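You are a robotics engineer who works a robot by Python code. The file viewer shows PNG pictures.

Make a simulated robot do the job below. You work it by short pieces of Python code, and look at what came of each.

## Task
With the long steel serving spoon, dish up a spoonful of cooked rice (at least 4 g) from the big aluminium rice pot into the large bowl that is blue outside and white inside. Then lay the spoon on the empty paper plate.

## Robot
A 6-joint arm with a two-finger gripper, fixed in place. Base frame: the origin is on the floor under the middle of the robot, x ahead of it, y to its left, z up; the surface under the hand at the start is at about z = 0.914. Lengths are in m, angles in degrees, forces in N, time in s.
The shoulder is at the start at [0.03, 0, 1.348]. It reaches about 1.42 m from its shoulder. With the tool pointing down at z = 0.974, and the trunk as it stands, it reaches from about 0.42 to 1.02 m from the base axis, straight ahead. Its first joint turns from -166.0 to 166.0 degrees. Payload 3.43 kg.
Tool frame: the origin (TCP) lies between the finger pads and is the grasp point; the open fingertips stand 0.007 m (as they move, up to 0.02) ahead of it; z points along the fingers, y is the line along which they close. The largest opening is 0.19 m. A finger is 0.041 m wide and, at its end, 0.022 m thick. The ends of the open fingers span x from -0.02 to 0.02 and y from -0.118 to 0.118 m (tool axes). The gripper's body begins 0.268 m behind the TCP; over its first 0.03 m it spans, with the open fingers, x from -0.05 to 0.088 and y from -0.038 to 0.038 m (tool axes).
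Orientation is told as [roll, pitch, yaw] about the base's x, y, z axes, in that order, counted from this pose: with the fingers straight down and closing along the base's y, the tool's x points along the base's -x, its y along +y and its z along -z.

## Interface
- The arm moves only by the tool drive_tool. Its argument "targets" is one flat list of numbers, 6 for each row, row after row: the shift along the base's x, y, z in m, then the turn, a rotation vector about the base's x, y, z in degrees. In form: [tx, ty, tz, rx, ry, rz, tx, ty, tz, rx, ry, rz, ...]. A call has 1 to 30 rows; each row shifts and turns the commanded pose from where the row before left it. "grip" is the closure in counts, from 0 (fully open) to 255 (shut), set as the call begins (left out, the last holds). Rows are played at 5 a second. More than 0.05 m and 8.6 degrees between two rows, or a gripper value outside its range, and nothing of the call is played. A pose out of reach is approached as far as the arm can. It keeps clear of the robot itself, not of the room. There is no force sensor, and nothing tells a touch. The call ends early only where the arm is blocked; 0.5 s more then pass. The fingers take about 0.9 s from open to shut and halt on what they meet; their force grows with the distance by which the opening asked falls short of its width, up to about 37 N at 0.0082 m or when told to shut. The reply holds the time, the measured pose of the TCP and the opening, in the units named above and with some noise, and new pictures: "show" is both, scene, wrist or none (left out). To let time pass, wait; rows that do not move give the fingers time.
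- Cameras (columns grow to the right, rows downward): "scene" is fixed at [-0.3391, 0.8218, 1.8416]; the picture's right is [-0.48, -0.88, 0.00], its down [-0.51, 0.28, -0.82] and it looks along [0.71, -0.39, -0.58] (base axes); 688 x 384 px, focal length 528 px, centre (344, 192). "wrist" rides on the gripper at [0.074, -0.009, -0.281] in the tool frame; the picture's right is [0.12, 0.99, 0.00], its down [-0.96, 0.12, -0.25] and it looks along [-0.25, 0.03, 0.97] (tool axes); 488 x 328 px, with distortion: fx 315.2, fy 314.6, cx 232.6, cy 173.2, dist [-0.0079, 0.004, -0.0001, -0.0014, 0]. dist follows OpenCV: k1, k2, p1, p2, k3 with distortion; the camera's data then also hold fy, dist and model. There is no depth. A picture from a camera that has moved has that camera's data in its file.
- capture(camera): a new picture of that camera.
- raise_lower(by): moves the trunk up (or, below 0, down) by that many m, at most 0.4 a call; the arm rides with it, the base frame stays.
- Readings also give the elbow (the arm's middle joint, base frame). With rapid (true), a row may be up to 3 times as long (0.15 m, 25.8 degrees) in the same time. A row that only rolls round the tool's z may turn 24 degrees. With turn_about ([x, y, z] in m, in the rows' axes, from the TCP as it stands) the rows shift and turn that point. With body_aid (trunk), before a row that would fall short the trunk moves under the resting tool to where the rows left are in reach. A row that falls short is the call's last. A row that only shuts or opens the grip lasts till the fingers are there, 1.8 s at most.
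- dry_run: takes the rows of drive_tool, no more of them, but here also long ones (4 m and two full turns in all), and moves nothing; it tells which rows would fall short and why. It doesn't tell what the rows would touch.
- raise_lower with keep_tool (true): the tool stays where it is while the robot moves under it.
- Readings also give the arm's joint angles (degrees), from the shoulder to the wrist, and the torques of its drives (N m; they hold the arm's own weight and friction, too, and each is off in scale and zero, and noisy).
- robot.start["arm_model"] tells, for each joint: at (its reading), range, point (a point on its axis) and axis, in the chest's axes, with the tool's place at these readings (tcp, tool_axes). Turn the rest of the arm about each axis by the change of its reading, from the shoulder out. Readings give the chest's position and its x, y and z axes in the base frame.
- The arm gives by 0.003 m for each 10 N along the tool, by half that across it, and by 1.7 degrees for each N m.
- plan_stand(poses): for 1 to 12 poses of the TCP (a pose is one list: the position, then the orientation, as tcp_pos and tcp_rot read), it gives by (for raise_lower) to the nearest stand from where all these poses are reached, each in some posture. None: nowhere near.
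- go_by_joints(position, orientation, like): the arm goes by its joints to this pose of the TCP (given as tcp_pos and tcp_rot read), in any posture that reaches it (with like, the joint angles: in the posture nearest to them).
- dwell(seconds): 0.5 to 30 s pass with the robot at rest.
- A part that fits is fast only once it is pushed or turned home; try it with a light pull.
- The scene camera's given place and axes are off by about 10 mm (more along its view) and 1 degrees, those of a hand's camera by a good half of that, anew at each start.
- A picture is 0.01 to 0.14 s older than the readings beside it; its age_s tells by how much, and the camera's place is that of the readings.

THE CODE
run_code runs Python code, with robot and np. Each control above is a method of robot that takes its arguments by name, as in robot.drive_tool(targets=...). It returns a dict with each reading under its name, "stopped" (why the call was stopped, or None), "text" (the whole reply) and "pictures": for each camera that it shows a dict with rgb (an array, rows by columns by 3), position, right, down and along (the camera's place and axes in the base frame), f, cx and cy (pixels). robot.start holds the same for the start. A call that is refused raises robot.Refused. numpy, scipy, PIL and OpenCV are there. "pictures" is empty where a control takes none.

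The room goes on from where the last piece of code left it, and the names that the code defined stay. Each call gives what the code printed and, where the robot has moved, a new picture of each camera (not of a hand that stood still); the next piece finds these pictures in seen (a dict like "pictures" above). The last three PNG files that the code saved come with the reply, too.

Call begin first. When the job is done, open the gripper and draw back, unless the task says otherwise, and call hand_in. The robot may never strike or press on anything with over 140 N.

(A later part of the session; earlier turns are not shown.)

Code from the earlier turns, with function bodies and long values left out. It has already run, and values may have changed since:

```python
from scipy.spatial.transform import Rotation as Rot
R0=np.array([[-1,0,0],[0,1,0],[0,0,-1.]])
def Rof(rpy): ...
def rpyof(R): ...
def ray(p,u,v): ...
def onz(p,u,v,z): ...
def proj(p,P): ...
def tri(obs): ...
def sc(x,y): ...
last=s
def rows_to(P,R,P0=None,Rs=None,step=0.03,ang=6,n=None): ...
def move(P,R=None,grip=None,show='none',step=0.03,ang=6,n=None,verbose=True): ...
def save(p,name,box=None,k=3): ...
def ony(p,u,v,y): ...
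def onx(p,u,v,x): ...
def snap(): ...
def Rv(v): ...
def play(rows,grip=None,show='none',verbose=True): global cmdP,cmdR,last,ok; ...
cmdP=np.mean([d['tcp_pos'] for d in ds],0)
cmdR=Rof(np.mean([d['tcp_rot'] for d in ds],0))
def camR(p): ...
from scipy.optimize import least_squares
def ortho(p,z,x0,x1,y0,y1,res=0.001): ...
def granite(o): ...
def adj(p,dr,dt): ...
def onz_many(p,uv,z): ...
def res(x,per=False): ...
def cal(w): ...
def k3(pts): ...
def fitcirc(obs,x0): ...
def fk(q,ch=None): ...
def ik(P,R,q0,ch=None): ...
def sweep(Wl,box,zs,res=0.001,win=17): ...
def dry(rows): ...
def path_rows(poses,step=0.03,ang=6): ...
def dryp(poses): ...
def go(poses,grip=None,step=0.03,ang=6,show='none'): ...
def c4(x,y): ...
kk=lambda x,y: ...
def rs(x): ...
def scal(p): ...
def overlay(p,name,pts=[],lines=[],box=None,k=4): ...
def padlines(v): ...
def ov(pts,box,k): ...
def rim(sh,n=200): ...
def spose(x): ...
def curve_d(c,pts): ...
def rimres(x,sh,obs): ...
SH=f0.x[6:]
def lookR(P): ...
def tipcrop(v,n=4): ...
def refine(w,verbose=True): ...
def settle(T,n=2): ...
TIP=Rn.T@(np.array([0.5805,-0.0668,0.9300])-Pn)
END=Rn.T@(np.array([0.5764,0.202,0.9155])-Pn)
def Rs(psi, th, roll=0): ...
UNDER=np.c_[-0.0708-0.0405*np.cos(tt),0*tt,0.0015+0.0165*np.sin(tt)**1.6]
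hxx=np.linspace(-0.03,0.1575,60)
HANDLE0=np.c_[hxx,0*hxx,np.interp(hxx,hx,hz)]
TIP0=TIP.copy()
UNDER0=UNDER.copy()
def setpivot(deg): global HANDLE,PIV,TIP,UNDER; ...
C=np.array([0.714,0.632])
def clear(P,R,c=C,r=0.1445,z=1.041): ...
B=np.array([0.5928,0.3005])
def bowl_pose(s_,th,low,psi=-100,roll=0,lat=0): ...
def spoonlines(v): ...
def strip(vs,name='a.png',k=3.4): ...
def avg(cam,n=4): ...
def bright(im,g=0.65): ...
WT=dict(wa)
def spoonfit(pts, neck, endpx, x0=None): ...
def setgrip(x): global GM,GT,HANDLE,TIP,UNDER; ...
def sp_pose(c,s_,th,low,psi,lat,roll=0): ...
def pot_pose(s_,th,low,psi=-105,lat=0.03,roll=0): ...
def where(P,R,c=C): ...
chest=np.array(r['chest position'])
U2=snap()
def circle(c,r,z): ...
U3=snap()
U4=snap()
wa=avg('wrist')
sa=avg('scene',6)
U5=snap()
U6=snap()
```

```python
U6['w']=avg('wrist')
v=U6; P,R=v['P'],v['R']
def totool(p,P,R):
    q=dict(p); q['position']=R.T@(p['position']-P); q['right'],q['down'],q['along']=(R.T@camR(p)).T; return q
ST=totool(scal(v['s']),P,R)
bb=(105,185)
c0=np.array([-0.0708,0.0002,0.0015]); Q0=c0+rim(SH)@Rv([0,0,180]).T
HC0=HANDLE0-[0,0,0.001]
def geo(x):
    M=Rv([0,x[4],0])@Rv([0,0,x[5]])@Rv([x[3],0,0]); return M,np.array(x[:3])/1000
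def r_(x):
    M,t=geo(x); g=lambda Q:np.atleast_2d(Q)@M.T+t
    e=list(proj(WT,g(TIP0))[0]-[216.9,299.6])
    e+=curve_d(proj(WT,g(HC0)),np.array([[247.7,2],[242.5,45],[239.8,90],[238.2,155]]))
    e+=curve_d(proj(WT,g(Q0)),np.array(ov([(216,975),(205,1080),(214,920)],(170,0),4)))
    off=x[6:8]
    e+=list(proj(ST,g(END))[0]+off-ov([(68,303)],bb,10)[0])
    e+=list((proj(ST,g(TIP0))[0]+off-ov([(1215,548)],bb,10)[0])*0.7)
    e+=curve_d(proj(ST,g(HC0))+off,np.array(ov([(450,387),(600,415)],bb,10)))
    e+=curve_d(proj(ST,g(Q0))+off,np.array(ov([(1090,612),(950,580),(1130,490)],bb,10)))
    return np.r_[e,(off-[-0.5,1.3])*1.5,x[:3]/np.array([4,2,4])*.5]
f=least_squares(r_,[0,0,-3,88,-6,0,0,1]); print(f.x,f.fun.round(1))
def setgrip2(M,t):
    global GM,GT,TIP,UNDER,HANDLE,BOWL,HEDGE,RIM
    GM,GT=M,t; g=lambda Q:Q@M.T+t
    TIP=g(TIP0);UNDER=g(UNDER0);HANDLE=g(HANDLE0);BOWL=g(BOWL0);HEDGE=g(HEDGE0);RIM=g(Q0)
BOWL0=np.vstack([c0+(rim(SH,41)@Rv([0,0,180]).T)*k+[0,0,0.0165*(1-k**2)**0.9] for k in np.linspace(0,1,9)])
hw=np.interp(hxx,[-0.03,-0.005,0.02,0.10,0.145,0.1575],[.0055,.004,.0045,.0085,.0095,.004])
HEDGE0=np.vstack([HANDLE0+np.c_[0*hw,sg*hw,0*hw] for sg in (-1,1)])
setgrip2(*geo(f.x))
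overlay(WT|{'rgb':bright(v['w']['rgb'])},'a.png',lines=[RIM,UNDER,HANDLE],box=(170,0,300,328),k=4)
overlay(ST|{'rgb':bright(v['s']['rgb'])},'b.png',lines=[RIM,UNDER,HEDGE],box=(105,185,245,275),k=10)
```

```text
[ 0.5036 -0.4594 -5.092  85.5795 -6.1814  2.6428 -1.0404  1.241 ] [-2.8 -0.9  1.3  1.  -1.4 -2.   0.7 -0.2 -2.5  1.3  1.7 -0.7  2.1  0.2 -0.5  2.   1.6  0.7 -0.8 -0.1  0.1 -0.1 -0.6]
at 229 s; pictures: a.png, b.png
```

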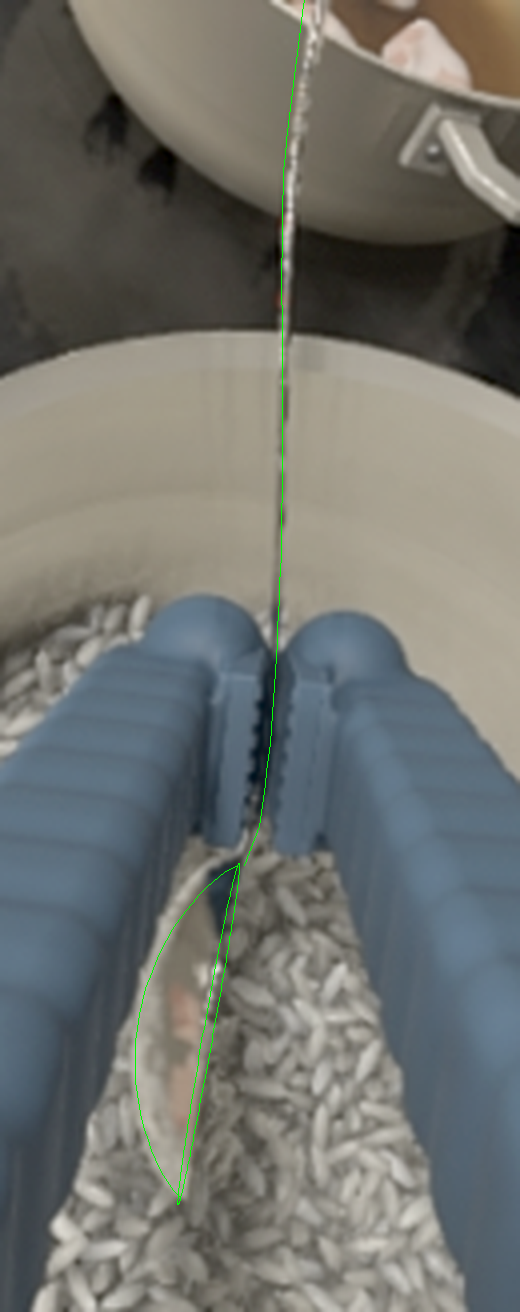

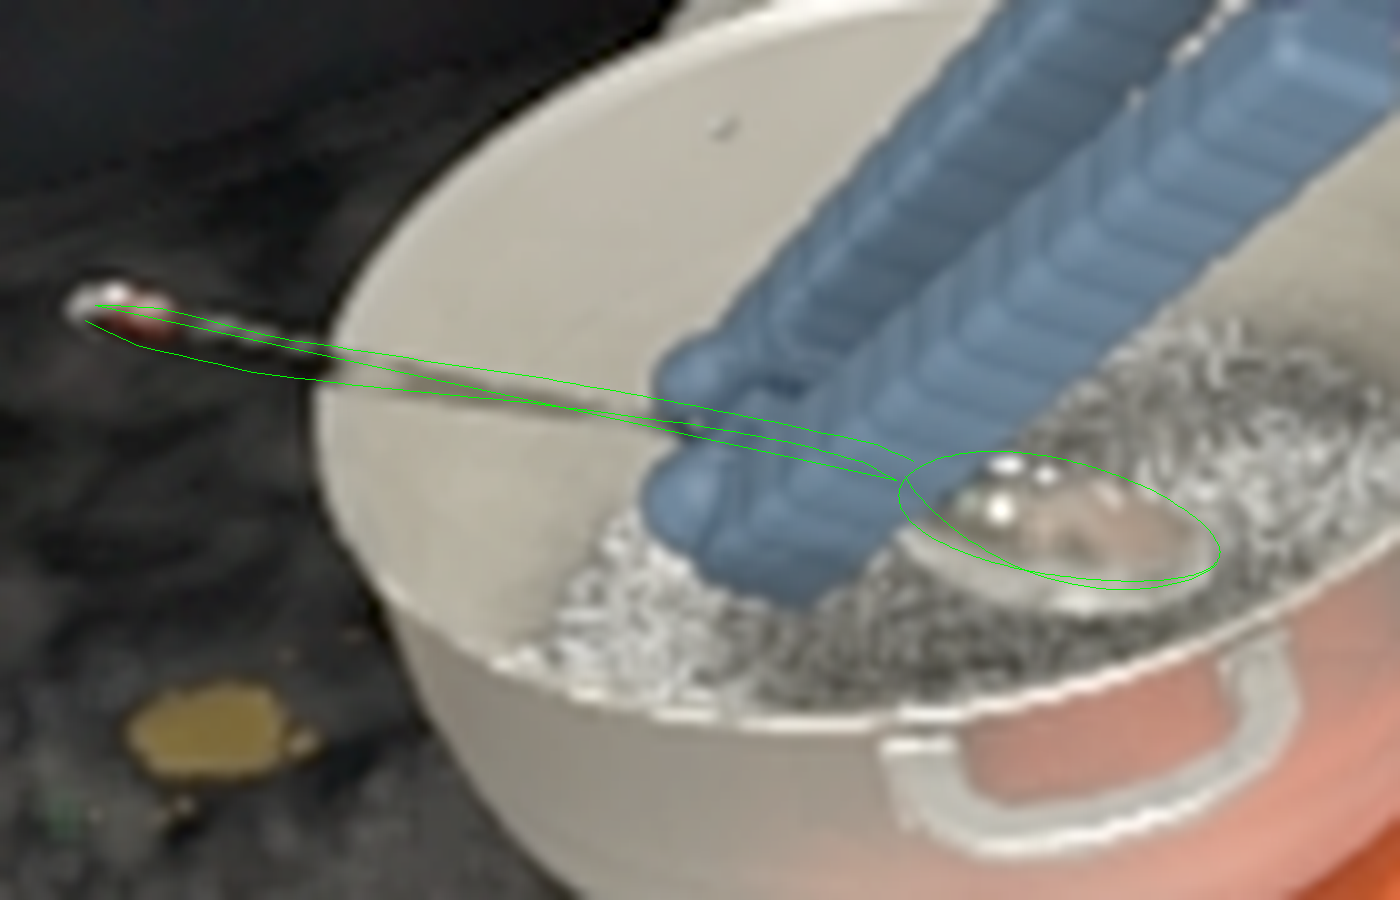

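```python
def Rsp(al,tau,sig): return Rot.from_euler('ZYZ',[al,tau,-sig],degrees=True).as_matrix()@R0@GM.T
def scoop_pose(s_,lat,low,tau,sig,al,c=C):
    d=np.array([np.cos(np.radians(al)),np.sin(np.radians(al))]); l=np.array([-d[1],d[0]])
    R=Rsp(al,tau,sig); xy=c+d*s_+l*lat-(R@(GM@c0+GT))[:2]
    return np.r_[xy,low-(BOWL@R.T)[:,2].min()],R
tt=np.linspace(0,2*np.pi,720)
def rimpts(c,r,z): return np.c_[c[0]+r*np.cos(tt),c[1]+r*np.sin(tt),z+0*tt]
POTRIM=np.vstack([rimpts(C,.1475,1.042),rimpts(C,.140,1.037),rimpts(C,.137,1.01)])
BOWLRIM=rimpts(B,.124,1.01)
def boxd(Q,lo,hi):
    d=np.maximum(lo-Q,Q-hi); return (np.linalg.norm(np.maximum(d,0),axis=1)+np.minimum(d.max(1),0)).min()
def clr(P,R,RP=POTRIM,c=C,r=.143,z=1.041):
    Q=(RP-P)@R
    f=min(boxd(Q,[-.021,-.05,-.27],[.021,.05,.008]),boxd(Q,[-.027,-.03,-.01],[.027,.03,.018]),boxd(Q,[-.055,-.06,-.48],[.09,.06,-.26]))
    H=P+HEDGE@R.T; rr=np.hypot(H[:,0]-c[0],H[:,1]-c[1]); dd=np.hypot(rr-r,H[:,2]-z); h=dd.min()-0.003
    if ((rr>r)&(H[:,2]<z)).any(): h=-abs(h)-0.003
    Bw=P+BOWL@R.T; rb=np.hypot(Bw[:,0]-c[0],Bw[:,1]-c[1]).max()
    return round(h,4),round(f,4),round(rb,3)
for s_,low in [(-0.02,.93),(0.0,.925),(0.03,.924),(0.06,.924),(0.07,.924),(0.07,.94),(0.07,.96),(0.075,.98),(0.08,1.0),(0.08,1.03),(0.08,1.06)]:
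    best=None
    for tau in range(0,91,2):
        for sig in range(10,90,5):
            for lat in (-0.04,-0.02,0,0.02):
                h,fc,rb=clr(*scoop_pose(s_,lat,low,tau,sig,-80))
                if min(h,fc)>0.009 and rb<(0.105 if low<0.935 else 0.118):
                    if best is None or min(h,fc)>best[0]: best=(min(h,fc),tau,sig,lat,h,fc,rb)
        if best: break
    print(s_,low,best)
```

```text
-0.02 0.93 (np.float64(0.0131), 64, 35, 0.02, np.float64(0.0193), np.float64(0.0131), np.float64(0.06))
0.0 0.925 (np.float64(0.0132), 62, 40, 0, np.float64(0.0176), np.float64(0.0132), np.float64(0.036))
0.03 0.924 (np.float64(0.0092), 56, 45, -0.02, np.float64(0.0101), np.float64(0.0092), np.float64(0.067))
0.06 0.924 (np.float64(0.0118), 54, 45, -0.02, np.float64(0.0118), np.float64(0.0125), np.float64(0.091))
0.07 0.924 (np.float64(0.0092), 52, 45, -0.02, np.float64(0.0092), np.float64(0.0098), np.float64(0.1))
0.07 0.94 (np.float64(0.0137), 48, 45, -0.02, np.float64(0.0147), np.float64(0.0137), np.float64(0.101))
0.07 0.96 (np.float64(0.011), 40, 45, -0.02, np.float64(0.0151), np.float64(0.011), np.float64(0.104))
0.075 0.98 (np.float64(0.0126), 32, 40, 0.02, np.float64(0.0126), np.float64(0.0148), np.float64(0.105))
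0.08 1.0 (np.float64(0.0122), 24, 40, 0.02, np.float64(0.0147), np.float64(0.0122), np.float64(0.112))
0.08 1.03 (np.float64(0.0134), 12, 50, 0.02, np.float64(0.0134), np.float64(0.0142), np.float64(0.112))
0.08 1.06 (np.float64(0.0112), 2, 65, 0.02, np.float64(0.0279), np.float64(0.0112), np.float64(0.11))
at 229 s; pictures: none, as the robot has not moved
```

```python
def scoop_list(al):
    return [(-0.02,-0.015,1.07,70,45,al),(-0.02,-0.015,0.95,72,45,al),(0.0,-0.018,0.927,68,45,al),(0.035,-0.02,0.925,59,45,al),(0.068,-0.02,0.925,53,45,al),(0.072,-0.018,0.94,47.5,45,al),(0.074,-0.012,0.96,41,44,al),(0.076,-0.005,0.98,33,43,al),(0.078,0,1.0,25,44,al),(0.078,0,1.03,13,50,al),(0.07,0,1.07,2,50,al),(0.06,0,1.10,0,50,al)]
for al in (-75,-90):
 for dz in (0,0.11,0.25):
  for q0 in ([-60,35,0,100,90,-60,60],):
    q=np.array(q0,float); print('al',al,'dz',dz)
    for i,p in enumerate(scoop_list(al)):
        P,R=scoop_pose(*p); q,e=ik(P,R,q,chest+[0,0,dz])
        if i in (0,1,4,8,11): print('  ',p,clr(P,R),(P-0.415*R[:,2]).round(2),q.round(0),round(e,2))
    for p in [(0,0,1.10,0,50,al-10),(0,0,1.07,20,80,al+20),(-0.01,0,1.0,50,80,al+20),(-0.01,0,0.97,90,80,al+20)]:
        P,R=scoop_pose(*p,c=B); q,e=ik(P,R,q,chest+[0,0,dz]); print('  B',p,clr(P,R,BOWLRIM,B,.123,1.01),clr(P,R)[1],(P-0.415*R[:,2]).round(2),q.round(0),round(e,2))
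```

```text
.] 0.0
   (0.078, 0, 1.0, 25, 44, -75) (np.float64(0.0155), np.float64(0.0143), np.float64(0.11)) [0.4  0.73 1.18] [-63.  47.   0.  79. 101. -72.  51.] 0.0
   (0.06, 0, 1.1, 0, 50, -75) (np.float64(0.0589), np.float64(0.0409), np.float64(0.094)) [0.41 0.83 1.15] [-65.  58.   0.  58.  96. -92.  25.] 0.0
  B (0, 0, 1.1, 0, 50, -85) (np.float64(0.0984), np.float64(0.0647), np.float64(0.04)) 0.0842 [0.32 0.61 1.15] [-64.  37.   0. 106. 103. -94.  52.] 0.0
  B (0, 0, 1.07, 20, 80, -55) (np.float64(0.0755), np.float64(0.0453), np.float64(0.04)) 0.1041 [0.35 0.58 1.26] [-61.  29.   0. 104. 113. -80.  47.] 0.0
  B (-0.01, 0, 1.0, 50, 80, -55) (np.float64(0.0181), np.float64(0.0176), np.float64(0.042)) 0.0972 [0.42 0.47 1.35] [-51.  20.   0. 105. 134. -57.  34.] 0.0
  B (-0.01, 0, 0.97, 90, 80, -55) (np.float64(0.0005), np.float64(0.0162), np.float64(0.041)) 0.1033 [0.57 0.25 1.4 ] [-25.  16.   0. 103. 190. -46. -19.] 0.0
al -75 dz 0.11
   (-0.02, -0.015, 1.07, 70, 45, -75) (np.float64(0.1361), np.float64(0.0947), np.float64(0.051)) [0.42 0.65 1.4 ] [-59.  35.   0.  87. 113. -44.  75.] 0.0
   (-0.02, -0.015, 0.95, 72, 45, -75) (np.float64(0.0421), np.float64(0.0382), np.float64(0.051)) [0.42 0.64 1.28] [-59.  41.   0.  93. 100. -39.  95.] 0.0
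   (0.068, -0.02, 0.925, 53, 45, -75) (np.float64(0.0117), np.float64(0.0127), np.float64(0.098)) [0.41 0.64 1.22] [-59.  45.   0.  95.  97. -50.  86.] 0.0
   (0.078, 0, 1.0, 25, 44, -75) (np.float64(0.0155), np.float64(0.0143), np.float64(0.11)) [0.4  0.73 1.18] [-63.  54.   0.  81.  98. -71.  60.] 0.0
   (0.06, 0, 1.1, 0, 50, -75) (np.float64(0.0589), np.float64(0.0409), np.float64(0.094)) [0.41 0.83 1.15] [-65.  64.   0.  60.  96. -91.  33.] 0.0
  B (0, 0, 1.1, 0, 50, -85) (np.float64(0.0984), np.float64(0.0647), np.float64(0.04)) 0.0842 [0.32 0.61 1.15] [-64.  46.   0. 107. 104. -92.  62.] 0.0
  B (0, 0, 1.07, 20, 80, -55) (np.float64(0.0755), np.float64(0.0453), np.float64(0.04)) 0.1041 [0.35 0.58 1.26] [-61.  36.   0. 109. 111. -75.  58.] 0.0
  B (-0.01, 0, 1.0, 50, 80, -55) (np.float64(0.0181), np.float64(0.0176), np.float64(0.042)) 0.0972 [0.42 0.47 1.35] [-51.  26.   0. 112. 126. -49.  47.] 0.0
  B (-0.01, 0, 0.97, 90, 80, -55) (np.float64(0.0005), np.float64(0.0162), np.float64(0.041)) 0.1033 [0.57 0.25 1.4 ] [-25.  22.   0. 111. 194. -33. -23.] 0.0
al -75 dz 0.25
   (-0.02, -0.015, 1.07, 70, 45, -75) (np.float64(0.1361), np.float64(0.0947), np.float64(0.051)) [0.42 0.65 1.4 ] [-59.  43.   0.  93.  99. -40.  95.] 0.0
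   (-0.02, -0.015, 0.95, 72, 45, -75) (np.float64(0.0421), np.float64(0.0382), np.float64(0.051)) [0.42 0.64 1.28] [-59.  51.   0.  95.  85. -38. 114.] 0.0
   (0.068, -0.02, 0.925, 53, 45, -75) (np.float64(0.0117), np.float64(0.0127), np.float64(0.098)) [0.41 0.64 1.22] [-59.  56.   0.  95.  88. -50. 100.] 0.0
   (0.078, 0, 1.0, 25, 44, -75) (np.float64(0.0155), np.float64(0.0143), np.float64(0.11)) [0.4  0.73 1.18] [-63.  64.   0.  79.  95. -69.  70.] 0.0
   (0.06, 0, 1.1, 0, 50, -75) (np.float64(0.0589), np.float64(0.0409), np.float64(0.094)) [0.41 0.83 1.15] [-65.  74.   0.  57.  96. -90.  39.] 0.0
  B (0, 0, 1.1, 0, 50, -85) (np.float64(0.0984), np.float64(0.0647), np.float64(0.04)) 0.0842 [0.32 0.61 1.15] [-64.  58.   0. 105. 104. -89.  72.] 0.0
  B (0, 0, 1.07, 20, 80, -55) (np.float64(0.0755), np.float64(0.0453), np.float64(0.04)) 0.1041 [0.35 0.58 1.26] [-61.  48.   0. 110. 107. -71.  71.] 0.0
  B (-0.01, 0, 1.0, 50, 80, -55) (np.float64(0.0181), np.float64(0.0176), np.float64(0.042)) 0.0972 [0.42 0.47 1.35] [-51.  37.   0. 116. 112. -41.  66.] 0.0
  B (-0.01, 0, 0.97, 90, 80, -55) (np.float64(0.0005), np.float64(0.0162), np.float64(0.041)) 0.1033 [0.57 0.25 1.4 ] [-25.  32.   0. 117.  26.  17. 143.] 0.0
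al -90 dz 0
   (-0.02, -0.015, 1.07, 70, 45, -90) (np.float64(0.1361), np.float64(0.0947), np.float64(0.051)) [0.43 0.72 1.4 ] [-61.  40.   0.  63. 126. -67.  65.] 0.0
   (-0.02, -0.015, 0.95, 72, 45, -90) (np.float64(0.0421), np.float64(0.0382), np.float64(0.051)) [0.43 0.71 1.28] [-61.  42.   0.  75. 120. -58.  79.] 0.0
   (0.068, -0.02, 0.925, 53, 45, -90) (np.float64(0.0117), np.float64(0.0127), np.float64(0.098)) [0.43 0.72 1.22] [-61.  45.   0.  78. 116. -68.  71.] 0.0
   (0.078, 0, 1.0, 25, 44, -90) (np.float64(0.0155), np.float64(0.0143), np.float64(0.11)) [0.44 0.81 1.18] [-63.  57.   0.  58. 110. -88.  44.] 0.0
   (0.06, 0, 1.1, 0, 50, -90) (np.float64(0.0589), np.float64(0.0409), np.float64(0.094)) [0.47 0.9  1.15] [ -64.   79.    0.   10.   95. -107.   -1.] 0.33
  B (0, 0, 1.1, 0, 50, -100) (np.float64(0.0984), np.float64(0.0647), np.float64(0.04)) 0.0342 [0.41 0.67 1.15] [ -60.  110.    0.  -69.   75. -109.  -53.] 0.0
  B (0, 0, 1.07, 20, 80, -70) (np.float64(0.0755), np.float64(0.0453), np.float64(0.04)) 0.0884 [0.42 0.63 1.26] [ -58.  102.    0.  -69.   87. -121.  -50.] 0.0
  B (-0.01, 0, 1.0, 50, 80, -70) (np.float64(0.0181), np.float64(0.0176), np.float64(0.042)) 0.0885 [0.47 0.51 1.35] [ -50.   96.    0.  -75.  112. -138.  -39.] 0.0
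  B (-0.01, 0, 0.97, 90, 80, -70) (np.float64(0.0005), np.float64(0.0162), np.float64(0.041)) 0.1089 [0.56 0.26 1.4 ] [ -26.   92.    0.  -83.  187. -154.   10.] 0.0
al -90 dz 0.11
   (-0.02, -0.015, 1.07, 70, 45, -90) (np.float64(0.1361), np.float64(0.0947), np.float64(0.051)) [0.43 0.72 1.4 ] [-61.  42.   0.  72. 121. -61.  76.] 0.0
   (-0.02, -0.015, 0.95, 72, 45, -90) (np.float64(0.0421), np.float64(0.0382), np.float64(0.051)) [0.43 0.71 1.28] [-61.  47.   0.  80. 114. -53.  90.] 0.0
   (0.068, -0.02, 0.925, 53, 45, -90) (np.float64(0.0117), np.float64(0.0127), np.float64(0.098)) [0.43 0.72 1.22] [-61.  51.   0.  81. 112. -64.  81.] 0.0
   (0.078, 0, 1.0, 25, 44, -90) (np.float64(0.0155), np.float64(0.0143), np.float64(0.11)) [0.44 0.81 1.18] [-63.  62.   0.  61. 110. -85.  52.] 0.0
   (0.06, 0, 1.1, 0, 50, -90) (np.float64(0.0589), np.float64(0.0409), np.float64(0.094)) [0.47 0.9  1.15] [ -64.   84.    0.   15.   97. -107.    8.] 0.0
  B (0, 0, 1.1, 0, 50, -100) (np.float64(0.0984), np.float64(0.0647), np.float64(0.04)) 0.0342 [0.41 0.67 1.15] [ -60.   52.    0.   92.  112. -100.   54.] 0.0
  B (0, 0, 1.07, 20, 80, -70) (np.float64(0.0755), np.float64(0.0453), np.float64(0.04)) 0.0884 [0.42 0.63 1.26] [-58.  42.   0.  94. 121. -86.  54.] 0.0
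  B (-0.01, 0, 1.0, 50, 80, -70) (np.float64(0.0181), np.float64(0.0176), np.float64(0.042)) 0.0885 [0.47 0.51 1.35] [-50.  31.   0. 102. 134. -59.  50.] 0.0
  B (-0.01, 0, 0.97, 90, 80, -70) (np.float64(0.0005), np.float64(0.0162), np.float64(0.041)) 0.1089 [0.56 0.26 1.4 ] [-26.  21.   0. 112. 186. -30.  -1.] 0.0
al -90 dz 0.25
   (-0.02, -0.015, 1.07, 70, 45, -90) (np.float64(0.1361), np.float64(0.0947), np.float64(0.051)) [0.43 0.72 1.4 ] [-61.  49.   0.  79. 114. -55.  90.] 0.0
   (-0.02, -0.015, 0.95, 72, 45, -90) (np.float64(0.0421), np.float64(0.0382), np.float64(0.051)) [0.43 0.71 1.28] [-61.  56.   0.  82. 106. -50. 103.] 0.0
   (0.068, -0.02, 0.925, 53, 45, -90) (np.float64(0.0117), np.float64(0.0127), np.float64(0.098)) [0.43 0.72 1.22] [-61.  61.   0.  81. 107. -60.  91.] 0.0
   (0.078, 0, 1.0, 25, 44, -90) (np.float64(0.0155), np.float64(0.0143), np.float64(0.11)) [0.44 0.81 1.18] [-63.  72.   0.  59. 109. -82.  59.] 0.0
   (0.06, 0, 1.1, 0, 50, -90) (np.float64(0.0589), np.float64(0.0409), np.float64(0.094)) [0.47 0.9  1.15] [ -64.   93.    0.   10.   99. -105.   14.] 0.53
  B (0, 0, 1.1, 0, 50, -100) (np.float64(0.0984), np.float64(0.0647), np.float64(0.04)) 0.0342 [0.41 0.67 1.15] [-60.  63.   0.  89. 113. -97.  62.] 0.0
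  B (0, 0, 1.07, 20, 80, -70) (np.float64(0.0755), np.float64(0.0453), np.float64(0.04)) 0.0884 [0.42 0.63 1.26] [-58.  53.   0.  96. 119. -80.  64.] 0.0
  B (-0.01, 0, 1.0, 50, 80, -70) (np.float64(0.0181), np.float64(0.0176), np.float64(0.042)) 0.0885 [0.47 0.51 1.35] [-50.  41.   0. 107. 126. -50.  63.] 0.0
  B (-0.01, 0, 0.97, 90, 80, -70) (np.float64(0.0005), np.float64(0.0162), np.float64(0.041)) 0.1089 [0.56 0.26 1.4 ] [-26.  32.   0. 118. 192. -14.  -8.] 0.0
at 229 s; pictures: none, as the robot has not moved
```

```python
r=robot.raise_lower(by=0.13); chest=np.array(r['chest position']); print(r['tcp_pos'],r['tcp_rot'],r['joint angles'],r['opening'],chest)
cmdP=np.array(r['tcp_pos']); cmdR=Rof(r['tcp_rot']); qa=np.array(r['joint angles'])
Pt,Rt=scoop_pose(-0.02,-0.015,1.09,70,45,-75); qb,_=ik(Pt,Rt,[-59,35,0,87,113,-44,75]); print(qb)
Pa=fk(qa)[0]
WP=[]; q=qa.copy()
wr=[(10,2,143),(25,-10,130),(55,-22,108),(85,-33,90),tuple(qb[4:])]
for i,w3 in enumerate(wr):
    tgt=Pa+(Pt-Pa)*(i+1)/len(wr)
    def e(x):
        q[[0,1,3]]=x; q[4:]=w3; return fk(q)[0]-tgt
    q[[0,1,3]]=least_squares(e,q[[0,1,3]].copy()).x; WP.append(q.copy())
prev=qa
for q in WP:
    lows=[];cl=[]
    for t in np.linspace(0,1,8):
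        P,R,pts=fk(prev+(q-prev)*t); lows.append((P+BOWL@R.T)[:,2].min()); cl.append(min(clr(P,R)[:2]))
    print(q.round(1),P.round(3),'wrist',pts[5].round(2),'low',round(min(lows),3),'clr',min(cl),'end',(P+HANDLE[-1]@R.T).round(2),'bowl',(P+TIP@R.T).round(2)); prev=q
```

```text
[0.7028, 0.6819, 1.1542] [21.5, 37.0, -100.4] [-45.0, 26.3, 0.0, 96.2, 3.1, 15.6, 150.1] 0.0 [0.001  0.0006 1.1652]
[-59.1347  34.9706   0.      86.723  113.7369 -44.2551  74.8971]
[-44.8  25.3   0.  103.5  10.    2.  143. ] [0.71  0.68  1.158] wrist [0.49 0.46 1.43] low 1.087 clr 0.1049 end [0.72 0.81 1.25] bowl [0.69 0.59 1.09]
[-46.4  25.5   0.  108.5  25.  -10.  130. ] [0.718 0.679 1.16 ] wrist [0.46 0.45 1.4 ] low 1.084 clr 0.1064 end [0.73 0.8  1.26] bowl [0.69 0.6  1.09]
[-51.7  27.1   0.  108.8  55.  -22.  108. ] [0.726 0.678 1.162] wrist [0.42 0.5  1.38] low 1.083 clr 0.1095 end [0.75 0.79 1.27] bowl [0.7  0.6  1.09]
[-57.2  30.5   0.  101.4  85.  -33.   90. ] [0.734 0.676 1.164] wrist [0.4  0.57 1.38] low 1.083 clr 0.1099 end [0.78 0.78 1.27] bowl [0.69 0.61 1.09]
[-59.1  35.    0.   86.7 113.7 -44.3  74.9] [0.742 0.675 1.166] wrist [0.42 0.65 1.42] low 1.085 clr 0.1099 end [0.83 0.76 1.27] bowl [0.67 0.63 1.09]
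at 231 s; pictures: scene, wrist
```

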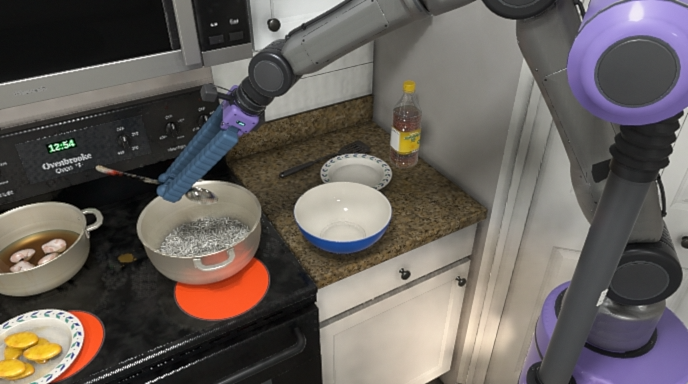

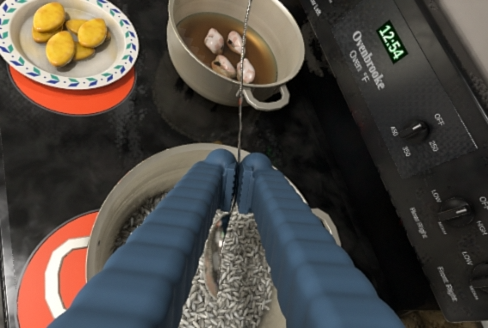

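```python
def gbj(q):
    global cmdP,cmdR,last
    P,R,_=fk(q); P=P-[0,0,0.003]
    r=robot.go_by_joints(position=[float(x) for x in P],orientation=[float(x) for x in rpyof(R)],like=[float(x) for x in q]); last=r
    print(r['stopped'],r['time'],r['tcp_pos'],r['tcp_rot'],r['joint angles'],r['opening']); cmdP=np.array(r['tcp_pos']); cmdR=Rof(r['tcp_rot']); return r
r=gbj(WP[1])
assert r['joint angles'][5]<0
r=robot.raise_lower(by=0.07,keep_tool=True); chest=np.array(r['chest position']); print(r['tcp_pos'],r['tcp_rot'],r['joint angles'],r['opening'],chest); cmdP=np.array(r['tcp_pos']); cmdR=Rof(r['tcp_rot'])
go([(Pt,Rt)],step=0.01,ang=2)
U7=snap(); U7['s']=avg('scene'); U7['w']=avg('wrist')
overlay(WT|{'rgb':bright(U7['w']['rgb'])},'a.png',lines=[RIM,UNDER,HANDLE],box=(170,0,300,328),k=4)
overlay(totool(scal(U7['s']),U7['P'],U7['R'])|{'rgb':bright(U7['s']['rgb'])},'b.png',lines=[RIM,UNDER,HANDLE],box=(105,115,245,225),k=10)
```

```text
None 232.7 [0.7185, 0.6779, 1.1568] [34.4, 46.5, -95.5] [-46.4, 25.4, 0.0, 108.6, 24.8, -10.2, 130.2] 0.0
[0.7183, 0.678, 1.1568] [34.2, 46.3, -95.5] [-46.5, 30.3, 0.0, 111.8, 14.5, -17.7, 140.9] 0.0 [ 0.0008 -0.0002  1.2351]
t 238.8 P [0.7431, 0.6757, 1.1654] rot [28.1, 46.4, -138.6] open 0.0 | cmd [0.7424 0.6753 1.1656] [  27.5   46.1 -139.2] 
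  q [-59.3, 38.6, 0.0, 90.2, 106.0, -42.2, 85.0] tq [0.14, -59.65, -4.8, -14.0, -1.62, -0.19, -0.69]
at 239 s; pictures: scene, wrist, a.png, b.png
```

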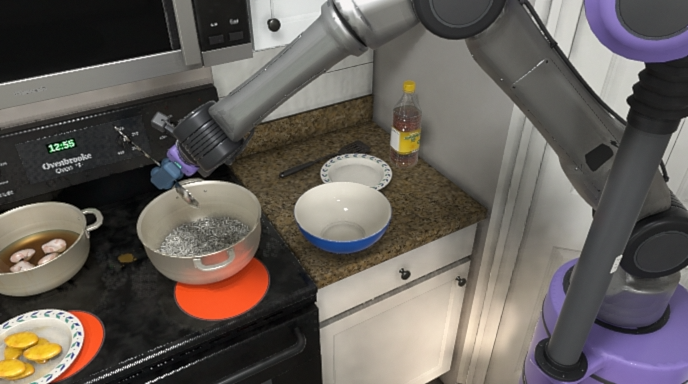

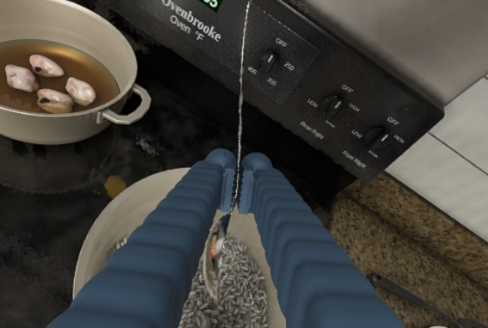

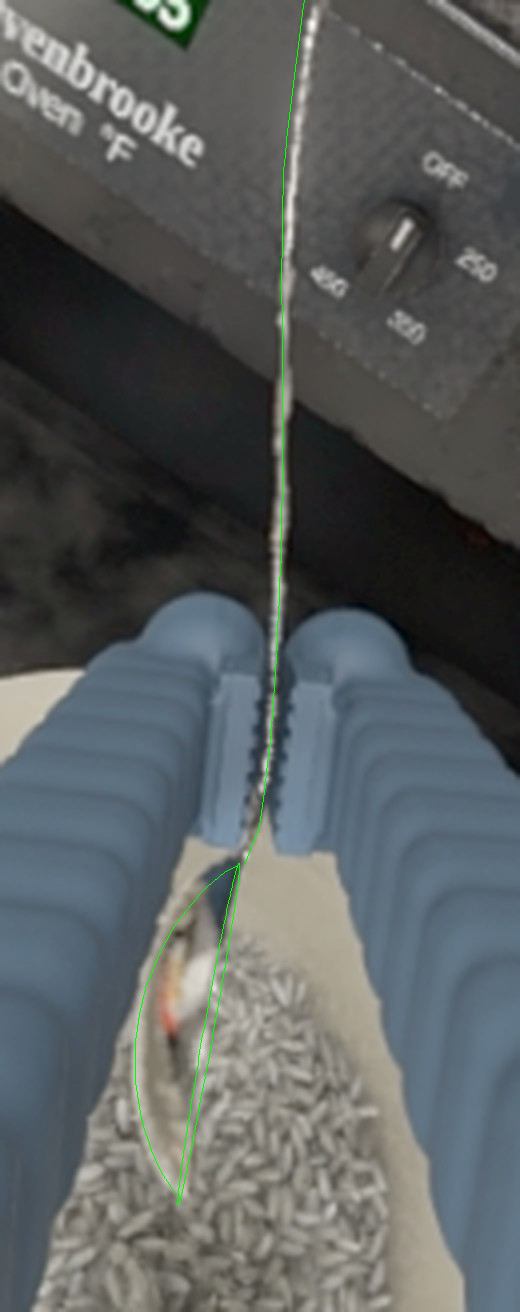

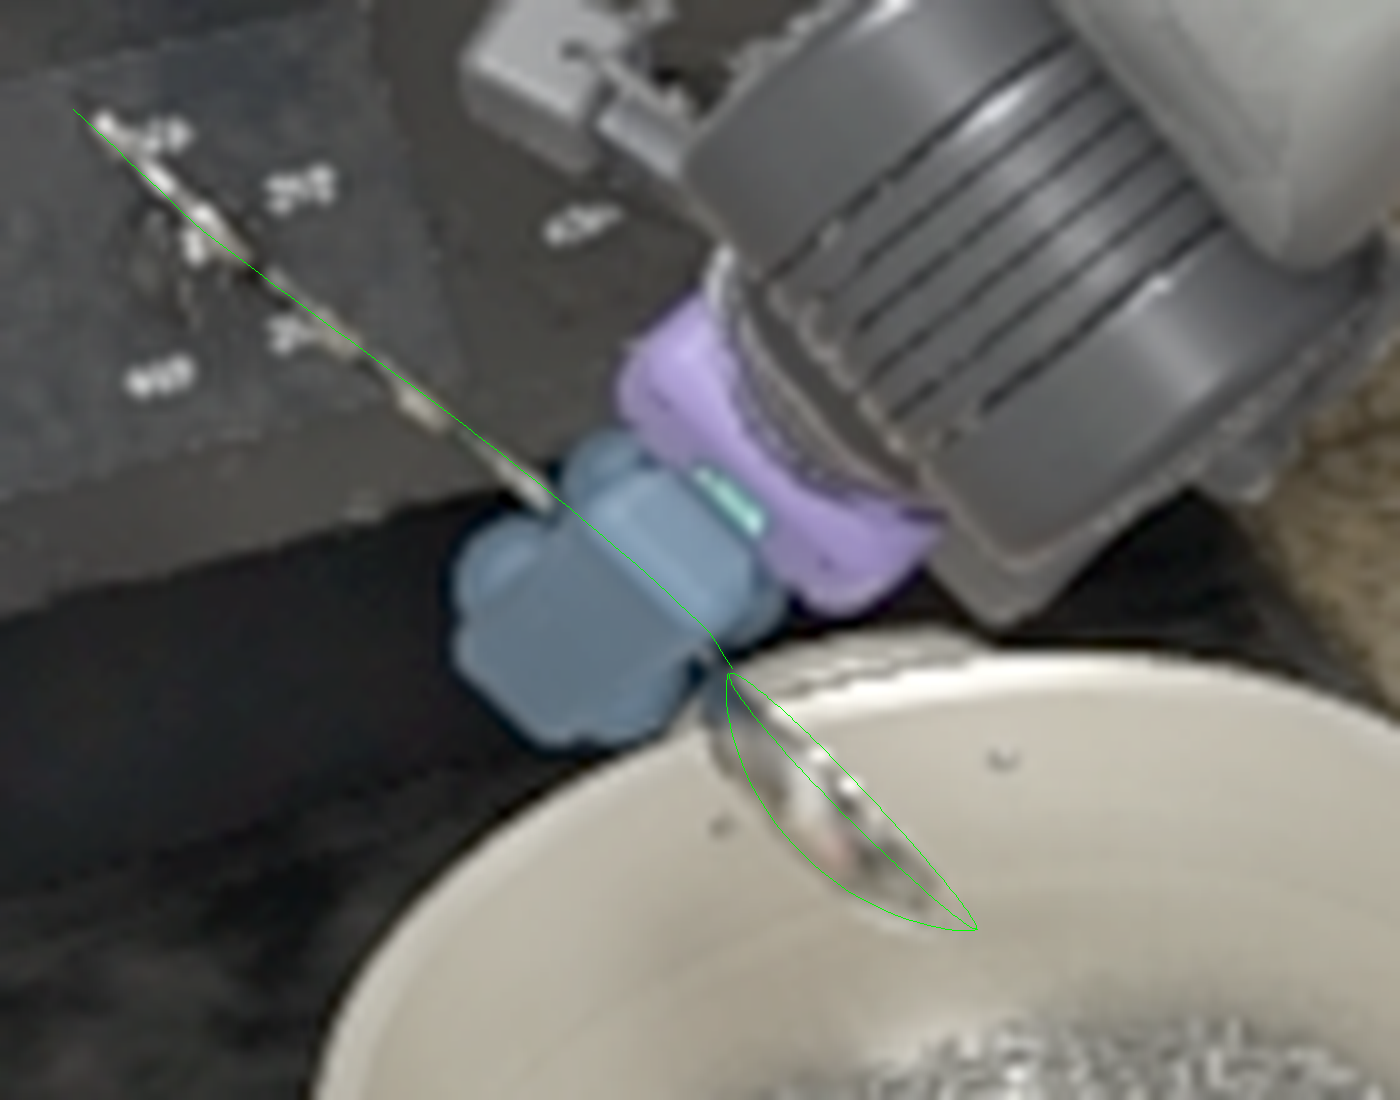

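```python
AL=-75
SL=[(-0.035,-0.015,0.955,76,44),(-0.03,-0.015,0.944,76,44),(-0.012,-0.017,0.933,72,45),(0.008,-0.018,0.928,67,45),(0.035,-0.02,0.927,60,45),(0.068,-0.02,0.927,53,45),(0.072,-0.018,0.94,48,45),(0.074,-0.012,0.96,41,44),(0.076,-0.005,0.98,33,43),(0.078,0,1.0,25,44),(0.078,0,1.03,13,50),(0.07,0,1.07,2,50),(0.06,0,1.10,0,50)]
SP=[scoop_pose(*p,AL) for p in SL]
for p,(P,R) in zip(SL,SP): print(p,[float(x) for x in clr(P,R)])
BL=[(0,0,1.10,0,50,-85),(0,0,1.08,10,60,-75),(-0.01,0,1.03,40,62,-75),(-0.015,0,0.985,60,62,-75),(-0.015,0,0.965,80,60,-78),(-0.015,0,0.965,100,55,-85)]
BP=[scoop_pose(*p,c=B) for p in BL]
q=np.array(U7['q'])
for p,(P,R) in zip(BL,BP):
    q,e=ik(P,R,q); print(p,[float(x) for x in clr(P,R,BOWLRIM,B,.123,1.01)],clr(P,R)[:2],(P-0.415*R[:,2]).round(2),q.round(0))
r=dryp(SP+BP)
```

```text
(-0.035, -0.015, 0.955, 76, 44) [0.0482, 0.0292, 0.058]
(-0.03, -0.015, 0.944, 76, 44) [0.0414, 0.033, 0.055]
(-0.012, -0.017, 0.933, 72, 45) [0.0315, 0.0336, 0.051]
(0.008, -0.018, 0.928, 67, 45) [0.0262, 0.0287, 0.053]
(0.035, -0.02, 0.927, 60, 45) [0.0209, 0.0218, 0.07]
(0.068, -0.02, 0.927, 53, 45) [0.0134, 0.0143, 0.098]
(0.072, -0.018, 0.94, 48, 45) [0.014, 0.0151, 0.102]
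(0.074, -0.012, 0.96, 41, 44) [0.0168, 0.016, 0.104]
(0.076, -0.005, 0.98, 33, 43) [0.0169, 0.0142, 0.107]
(0.078, 0, 1.0, 25, 44) [0.0155, 0.0143, 0.11]
(0.078, 0, 1.03, 13, 50) [0.0146, 0.0137, 0.111]
(0.07, 0, 1.07, 2, 50) [0.033, 0.0184, 0.103]
(0.06, 0, 1.1, 0, 50) [0.0589, 0.0409, 0.094]
(0, 0, 1.1, 0, 50, -85) [0.0984, 0.0647, 0.04] (np.float64(0.0624), np.float64(0.0842)) [0.32 0.61 1.15] [-64.  53.   0. 107. 104. -90.  68.]
(0, 0, 1.08, 10, 60, -75) [0.0895, 0.0536, 0.04] (np.float64(0.0627), np.float64(0.1017)) [0.33 0.6  1.19] [-63.  49.   0. 109. 105. -82.  72.]
(-0.01, 0, 1.03, 40, 62, -75) [0.0671, 0.03, 0.043] (np.float64(0.075), np.float64(0.0961)) [0.36 0.52 1.32] [-58.  36.   0. 115. 108. -58.  80.]
(-0.015, 0, 0.985, 60, 62, -75) [0.04, 0.0135, 0.043] (np.float64(-0.0821), np.float64(0.0968)) [0.39 0.42 1.35] [-50.  29.   0. 124. 100. -37.  93.]
(-0.015, 0, 0.965, 80, 60, -78) [0.0367, 0.0212, 0.042] (np.float64(-0.1176), np.float64(0.1057)) [0.41 0.31 1.36] [-39.  24.   0. 133.  66. -20. 130.]
(-0.015, 0, 0.965, 100, 55, -85) [0.0497, 0.0329, 0.04] (np.float64(-0.1716), np.float64(0.1261)) [0.39 0.2  1.33] [-29.  24.   0. 143.   9. -31. 195.]
would fall short: row 19 (row 19: joint 6 at its end (1 is at the shoulder); short by 0.008 m and 8.0 degrees; another posture of the arm reaches the last pose; with body_aid the robot looks for a place from which the rows are in reach)
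at 239 s; pictures: scene, wrist
```

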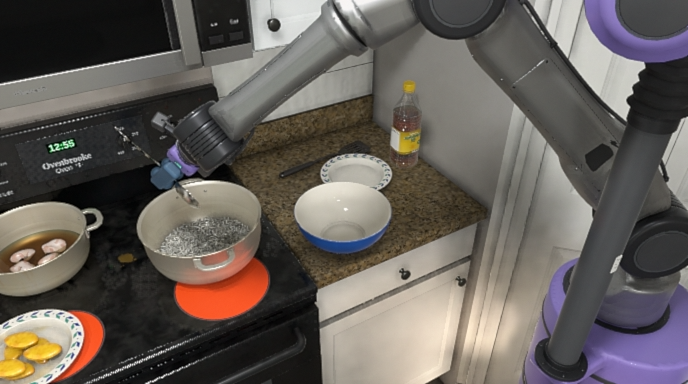

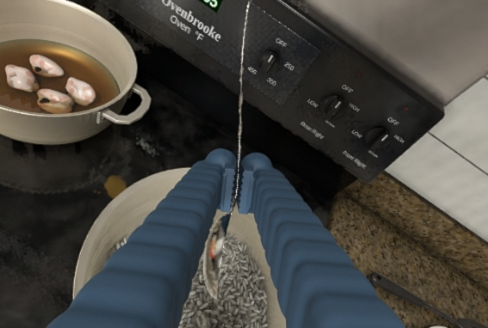

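```python
def strip2(vs,name='a.png'):
    save(np.hstack([bright(v['w']['rgb'][0:328,180:290],0.8) for v in vs]),name,k=3.4)
def sstrip(vs,name='b.png',box=(125,170,270,290),k=5):
    ims=[bright(v['s']['rgb'][box[1]:box[3],box[0]:box[2]],0.8) for v in vs]
    if len(ims)==4: im=np.vstack([np.hstack(ims[:2]),np.hstack(ims[2:])])
    else: im=np.hstack(ims)
    save(im,name,k=k)
go([SP[0]],step=0.015,ang=2); D=[snap()]
go(SP[1:3],step=0.004,ang=1); D.append(snap())
go(SP[3:4],step=0.004,ang=1); D.append(snap())
print([v['op'] for v in D]); strip2(D); sstrip(D,k=3.6)
```

```text
t 241.5 P [0.7382, 0.6871, 1.0333] rot [20.4, 49.5, -144.4] open 0.0 | cmd [0.7388 0.6852 1.034 ] [  19.9   49.4 -144.5] 
  q [-58.8, 45.9, 0.0, 96.4, 86.4, -37.0, 113.1] tq [1.5, -64.36, -3.57, -12.19, -1.09, -1.02, -0.66]
t 244.3 P [0.7442, 0.6664, 1.0099] rot [25.0, 47.0, -140.8] open 0.0 | cmd [0.7429 0.6655 1.0094] [  24.9   47.  -141.1] 
  q [-58.3, 47.5, 0.0, 96.5, 86.9, -38.2, 110.4] tq [0.99, -63.2, -4.32, -10.86, -0.99, -1.08, -0.58]
t 247.5 P [0.7458, 0.6524, 1.0028] rot [31.5, 44.6, -136.4] open 0.0 | cmd [0.7461 0.6497 1.0021] [  31.3   44.7 -136.4] 
  q [-58.8, 48.7, 0.0, 95.7, 89.3, -41.4, 105.3] tq [2.64, -64.8, -4.35, -10.12, -0.85, -1.2, -0.83]
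[0.0, 0.0, 0.0]
at 249 s; pictures: scene, wrist, a.png, b.png
```

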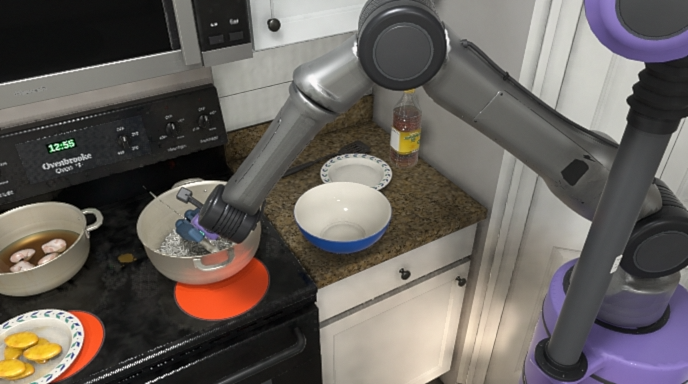

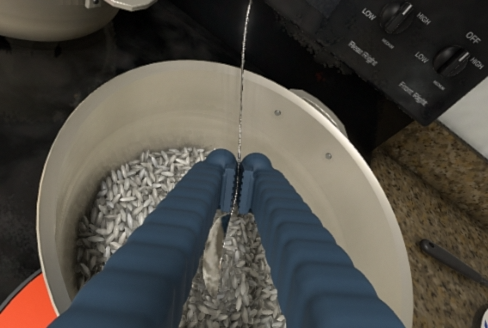

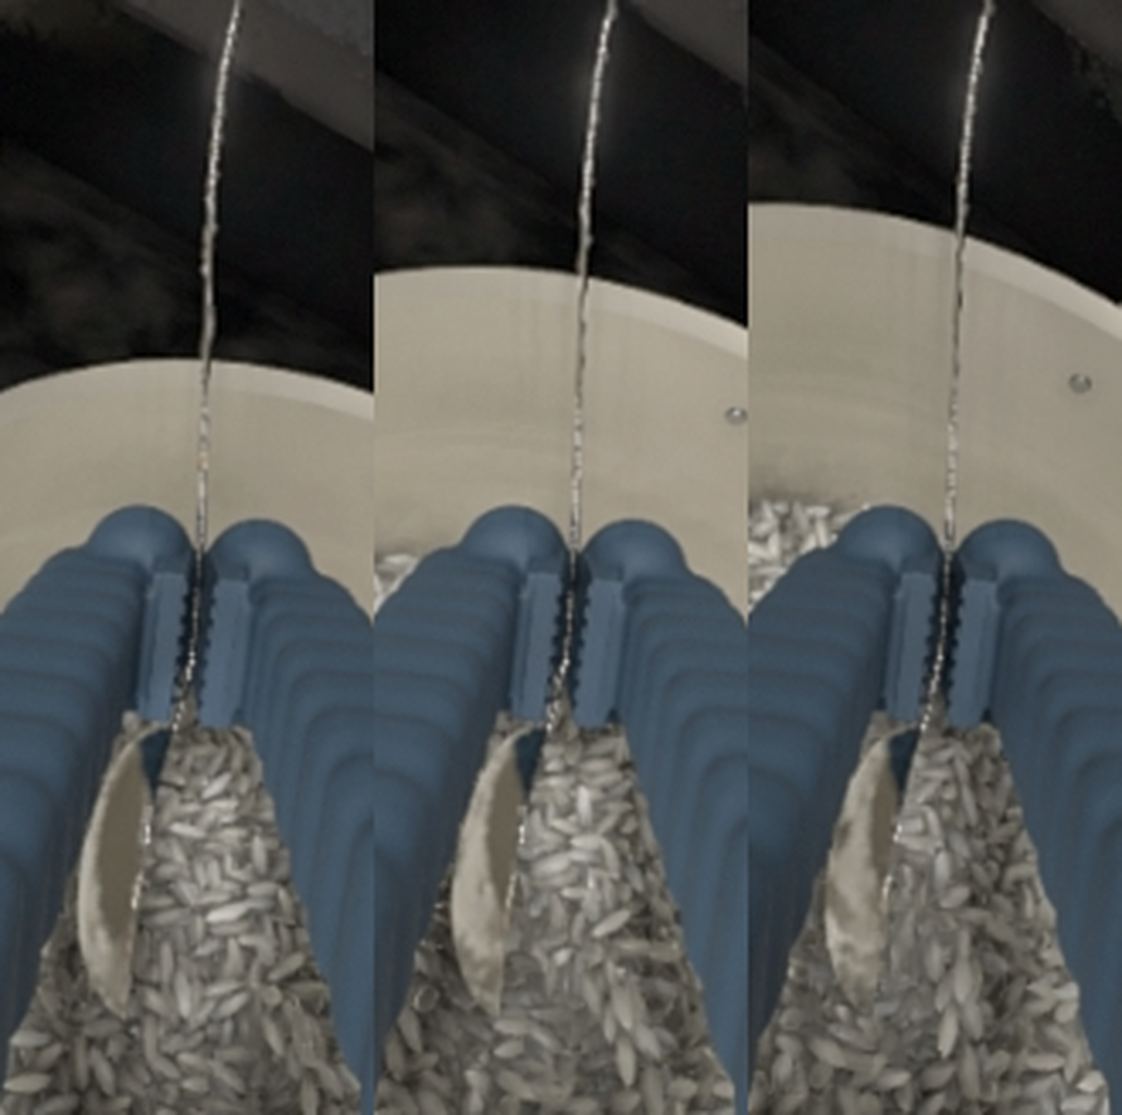

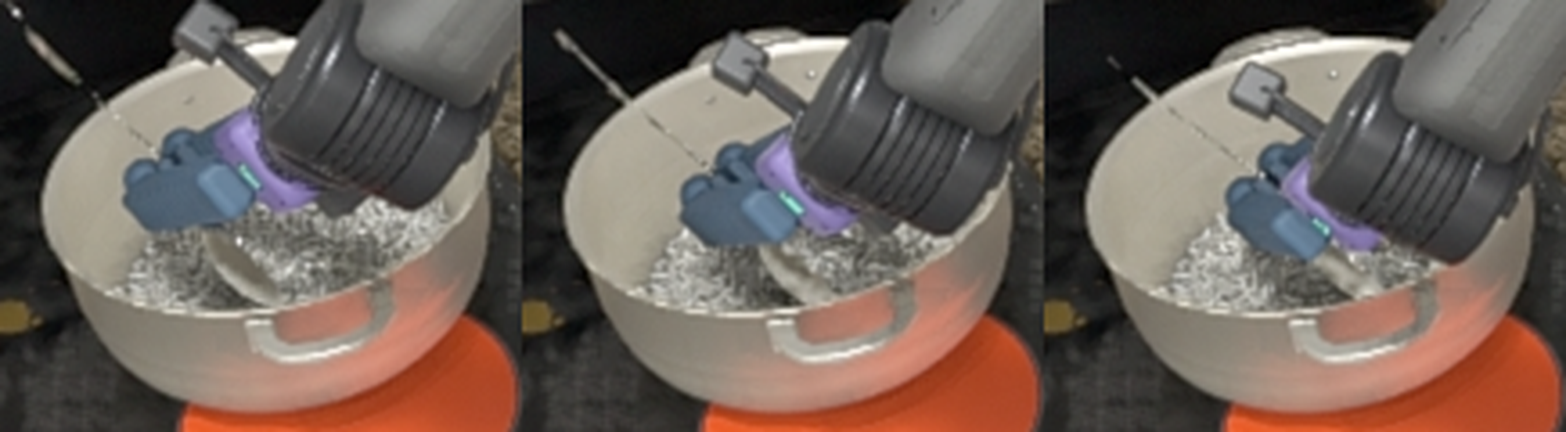

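```python
D=[D[-1]]
go([scoop_pose(0.035,-0.02,0.9245,60,45,AL)],step=0.004,ang=1); D.append(snap())
go([scoop_pose(0.068,-0.02,0.9245,53,45,AL)],step=0.004,ang=1); D.append(snap())
print([v['op'] for v in D],clr(D[-1]['P'],D[-1]['R'])); strip2(D); sstrip(D,k=3.6)
```

```text
t 253.5 P [0.749, 0.6301, 0.9937] rot [39.7, 41.0, -131.0] open 0.0 | cmd [0.7498 0.6281 0.9944] [  39.5   41.1 -130.9] 
  q [-59.5, 50.5, 0.0, 95.0, 91.2, -46.0, 99.6] tq [2.6, -62.79, -3.62, -9.65, -0.58, -1.74, -0.89]
t 257.3 P [0.7574, 0.6025, 0.9877] rot [46.8, 37.2, -126.4] open 0.0 | cmd [0.7571 0.6009 0.9892] [  46.7   36.9 -126.3] 
  q [-59.4, 52.0, 0.0, 95.1, 91.0, -50.2, 95.7] tq [1.89, -64.58, -4.53, -10.54, -0.88, -1.86, -0.83]
[0.0, 0.0, 0.0] (np.float64(0.0101), np.float64(0.0106), np.float64(0.096))
at 259 s; pictures: scene, wrist, a.png, b.png
```

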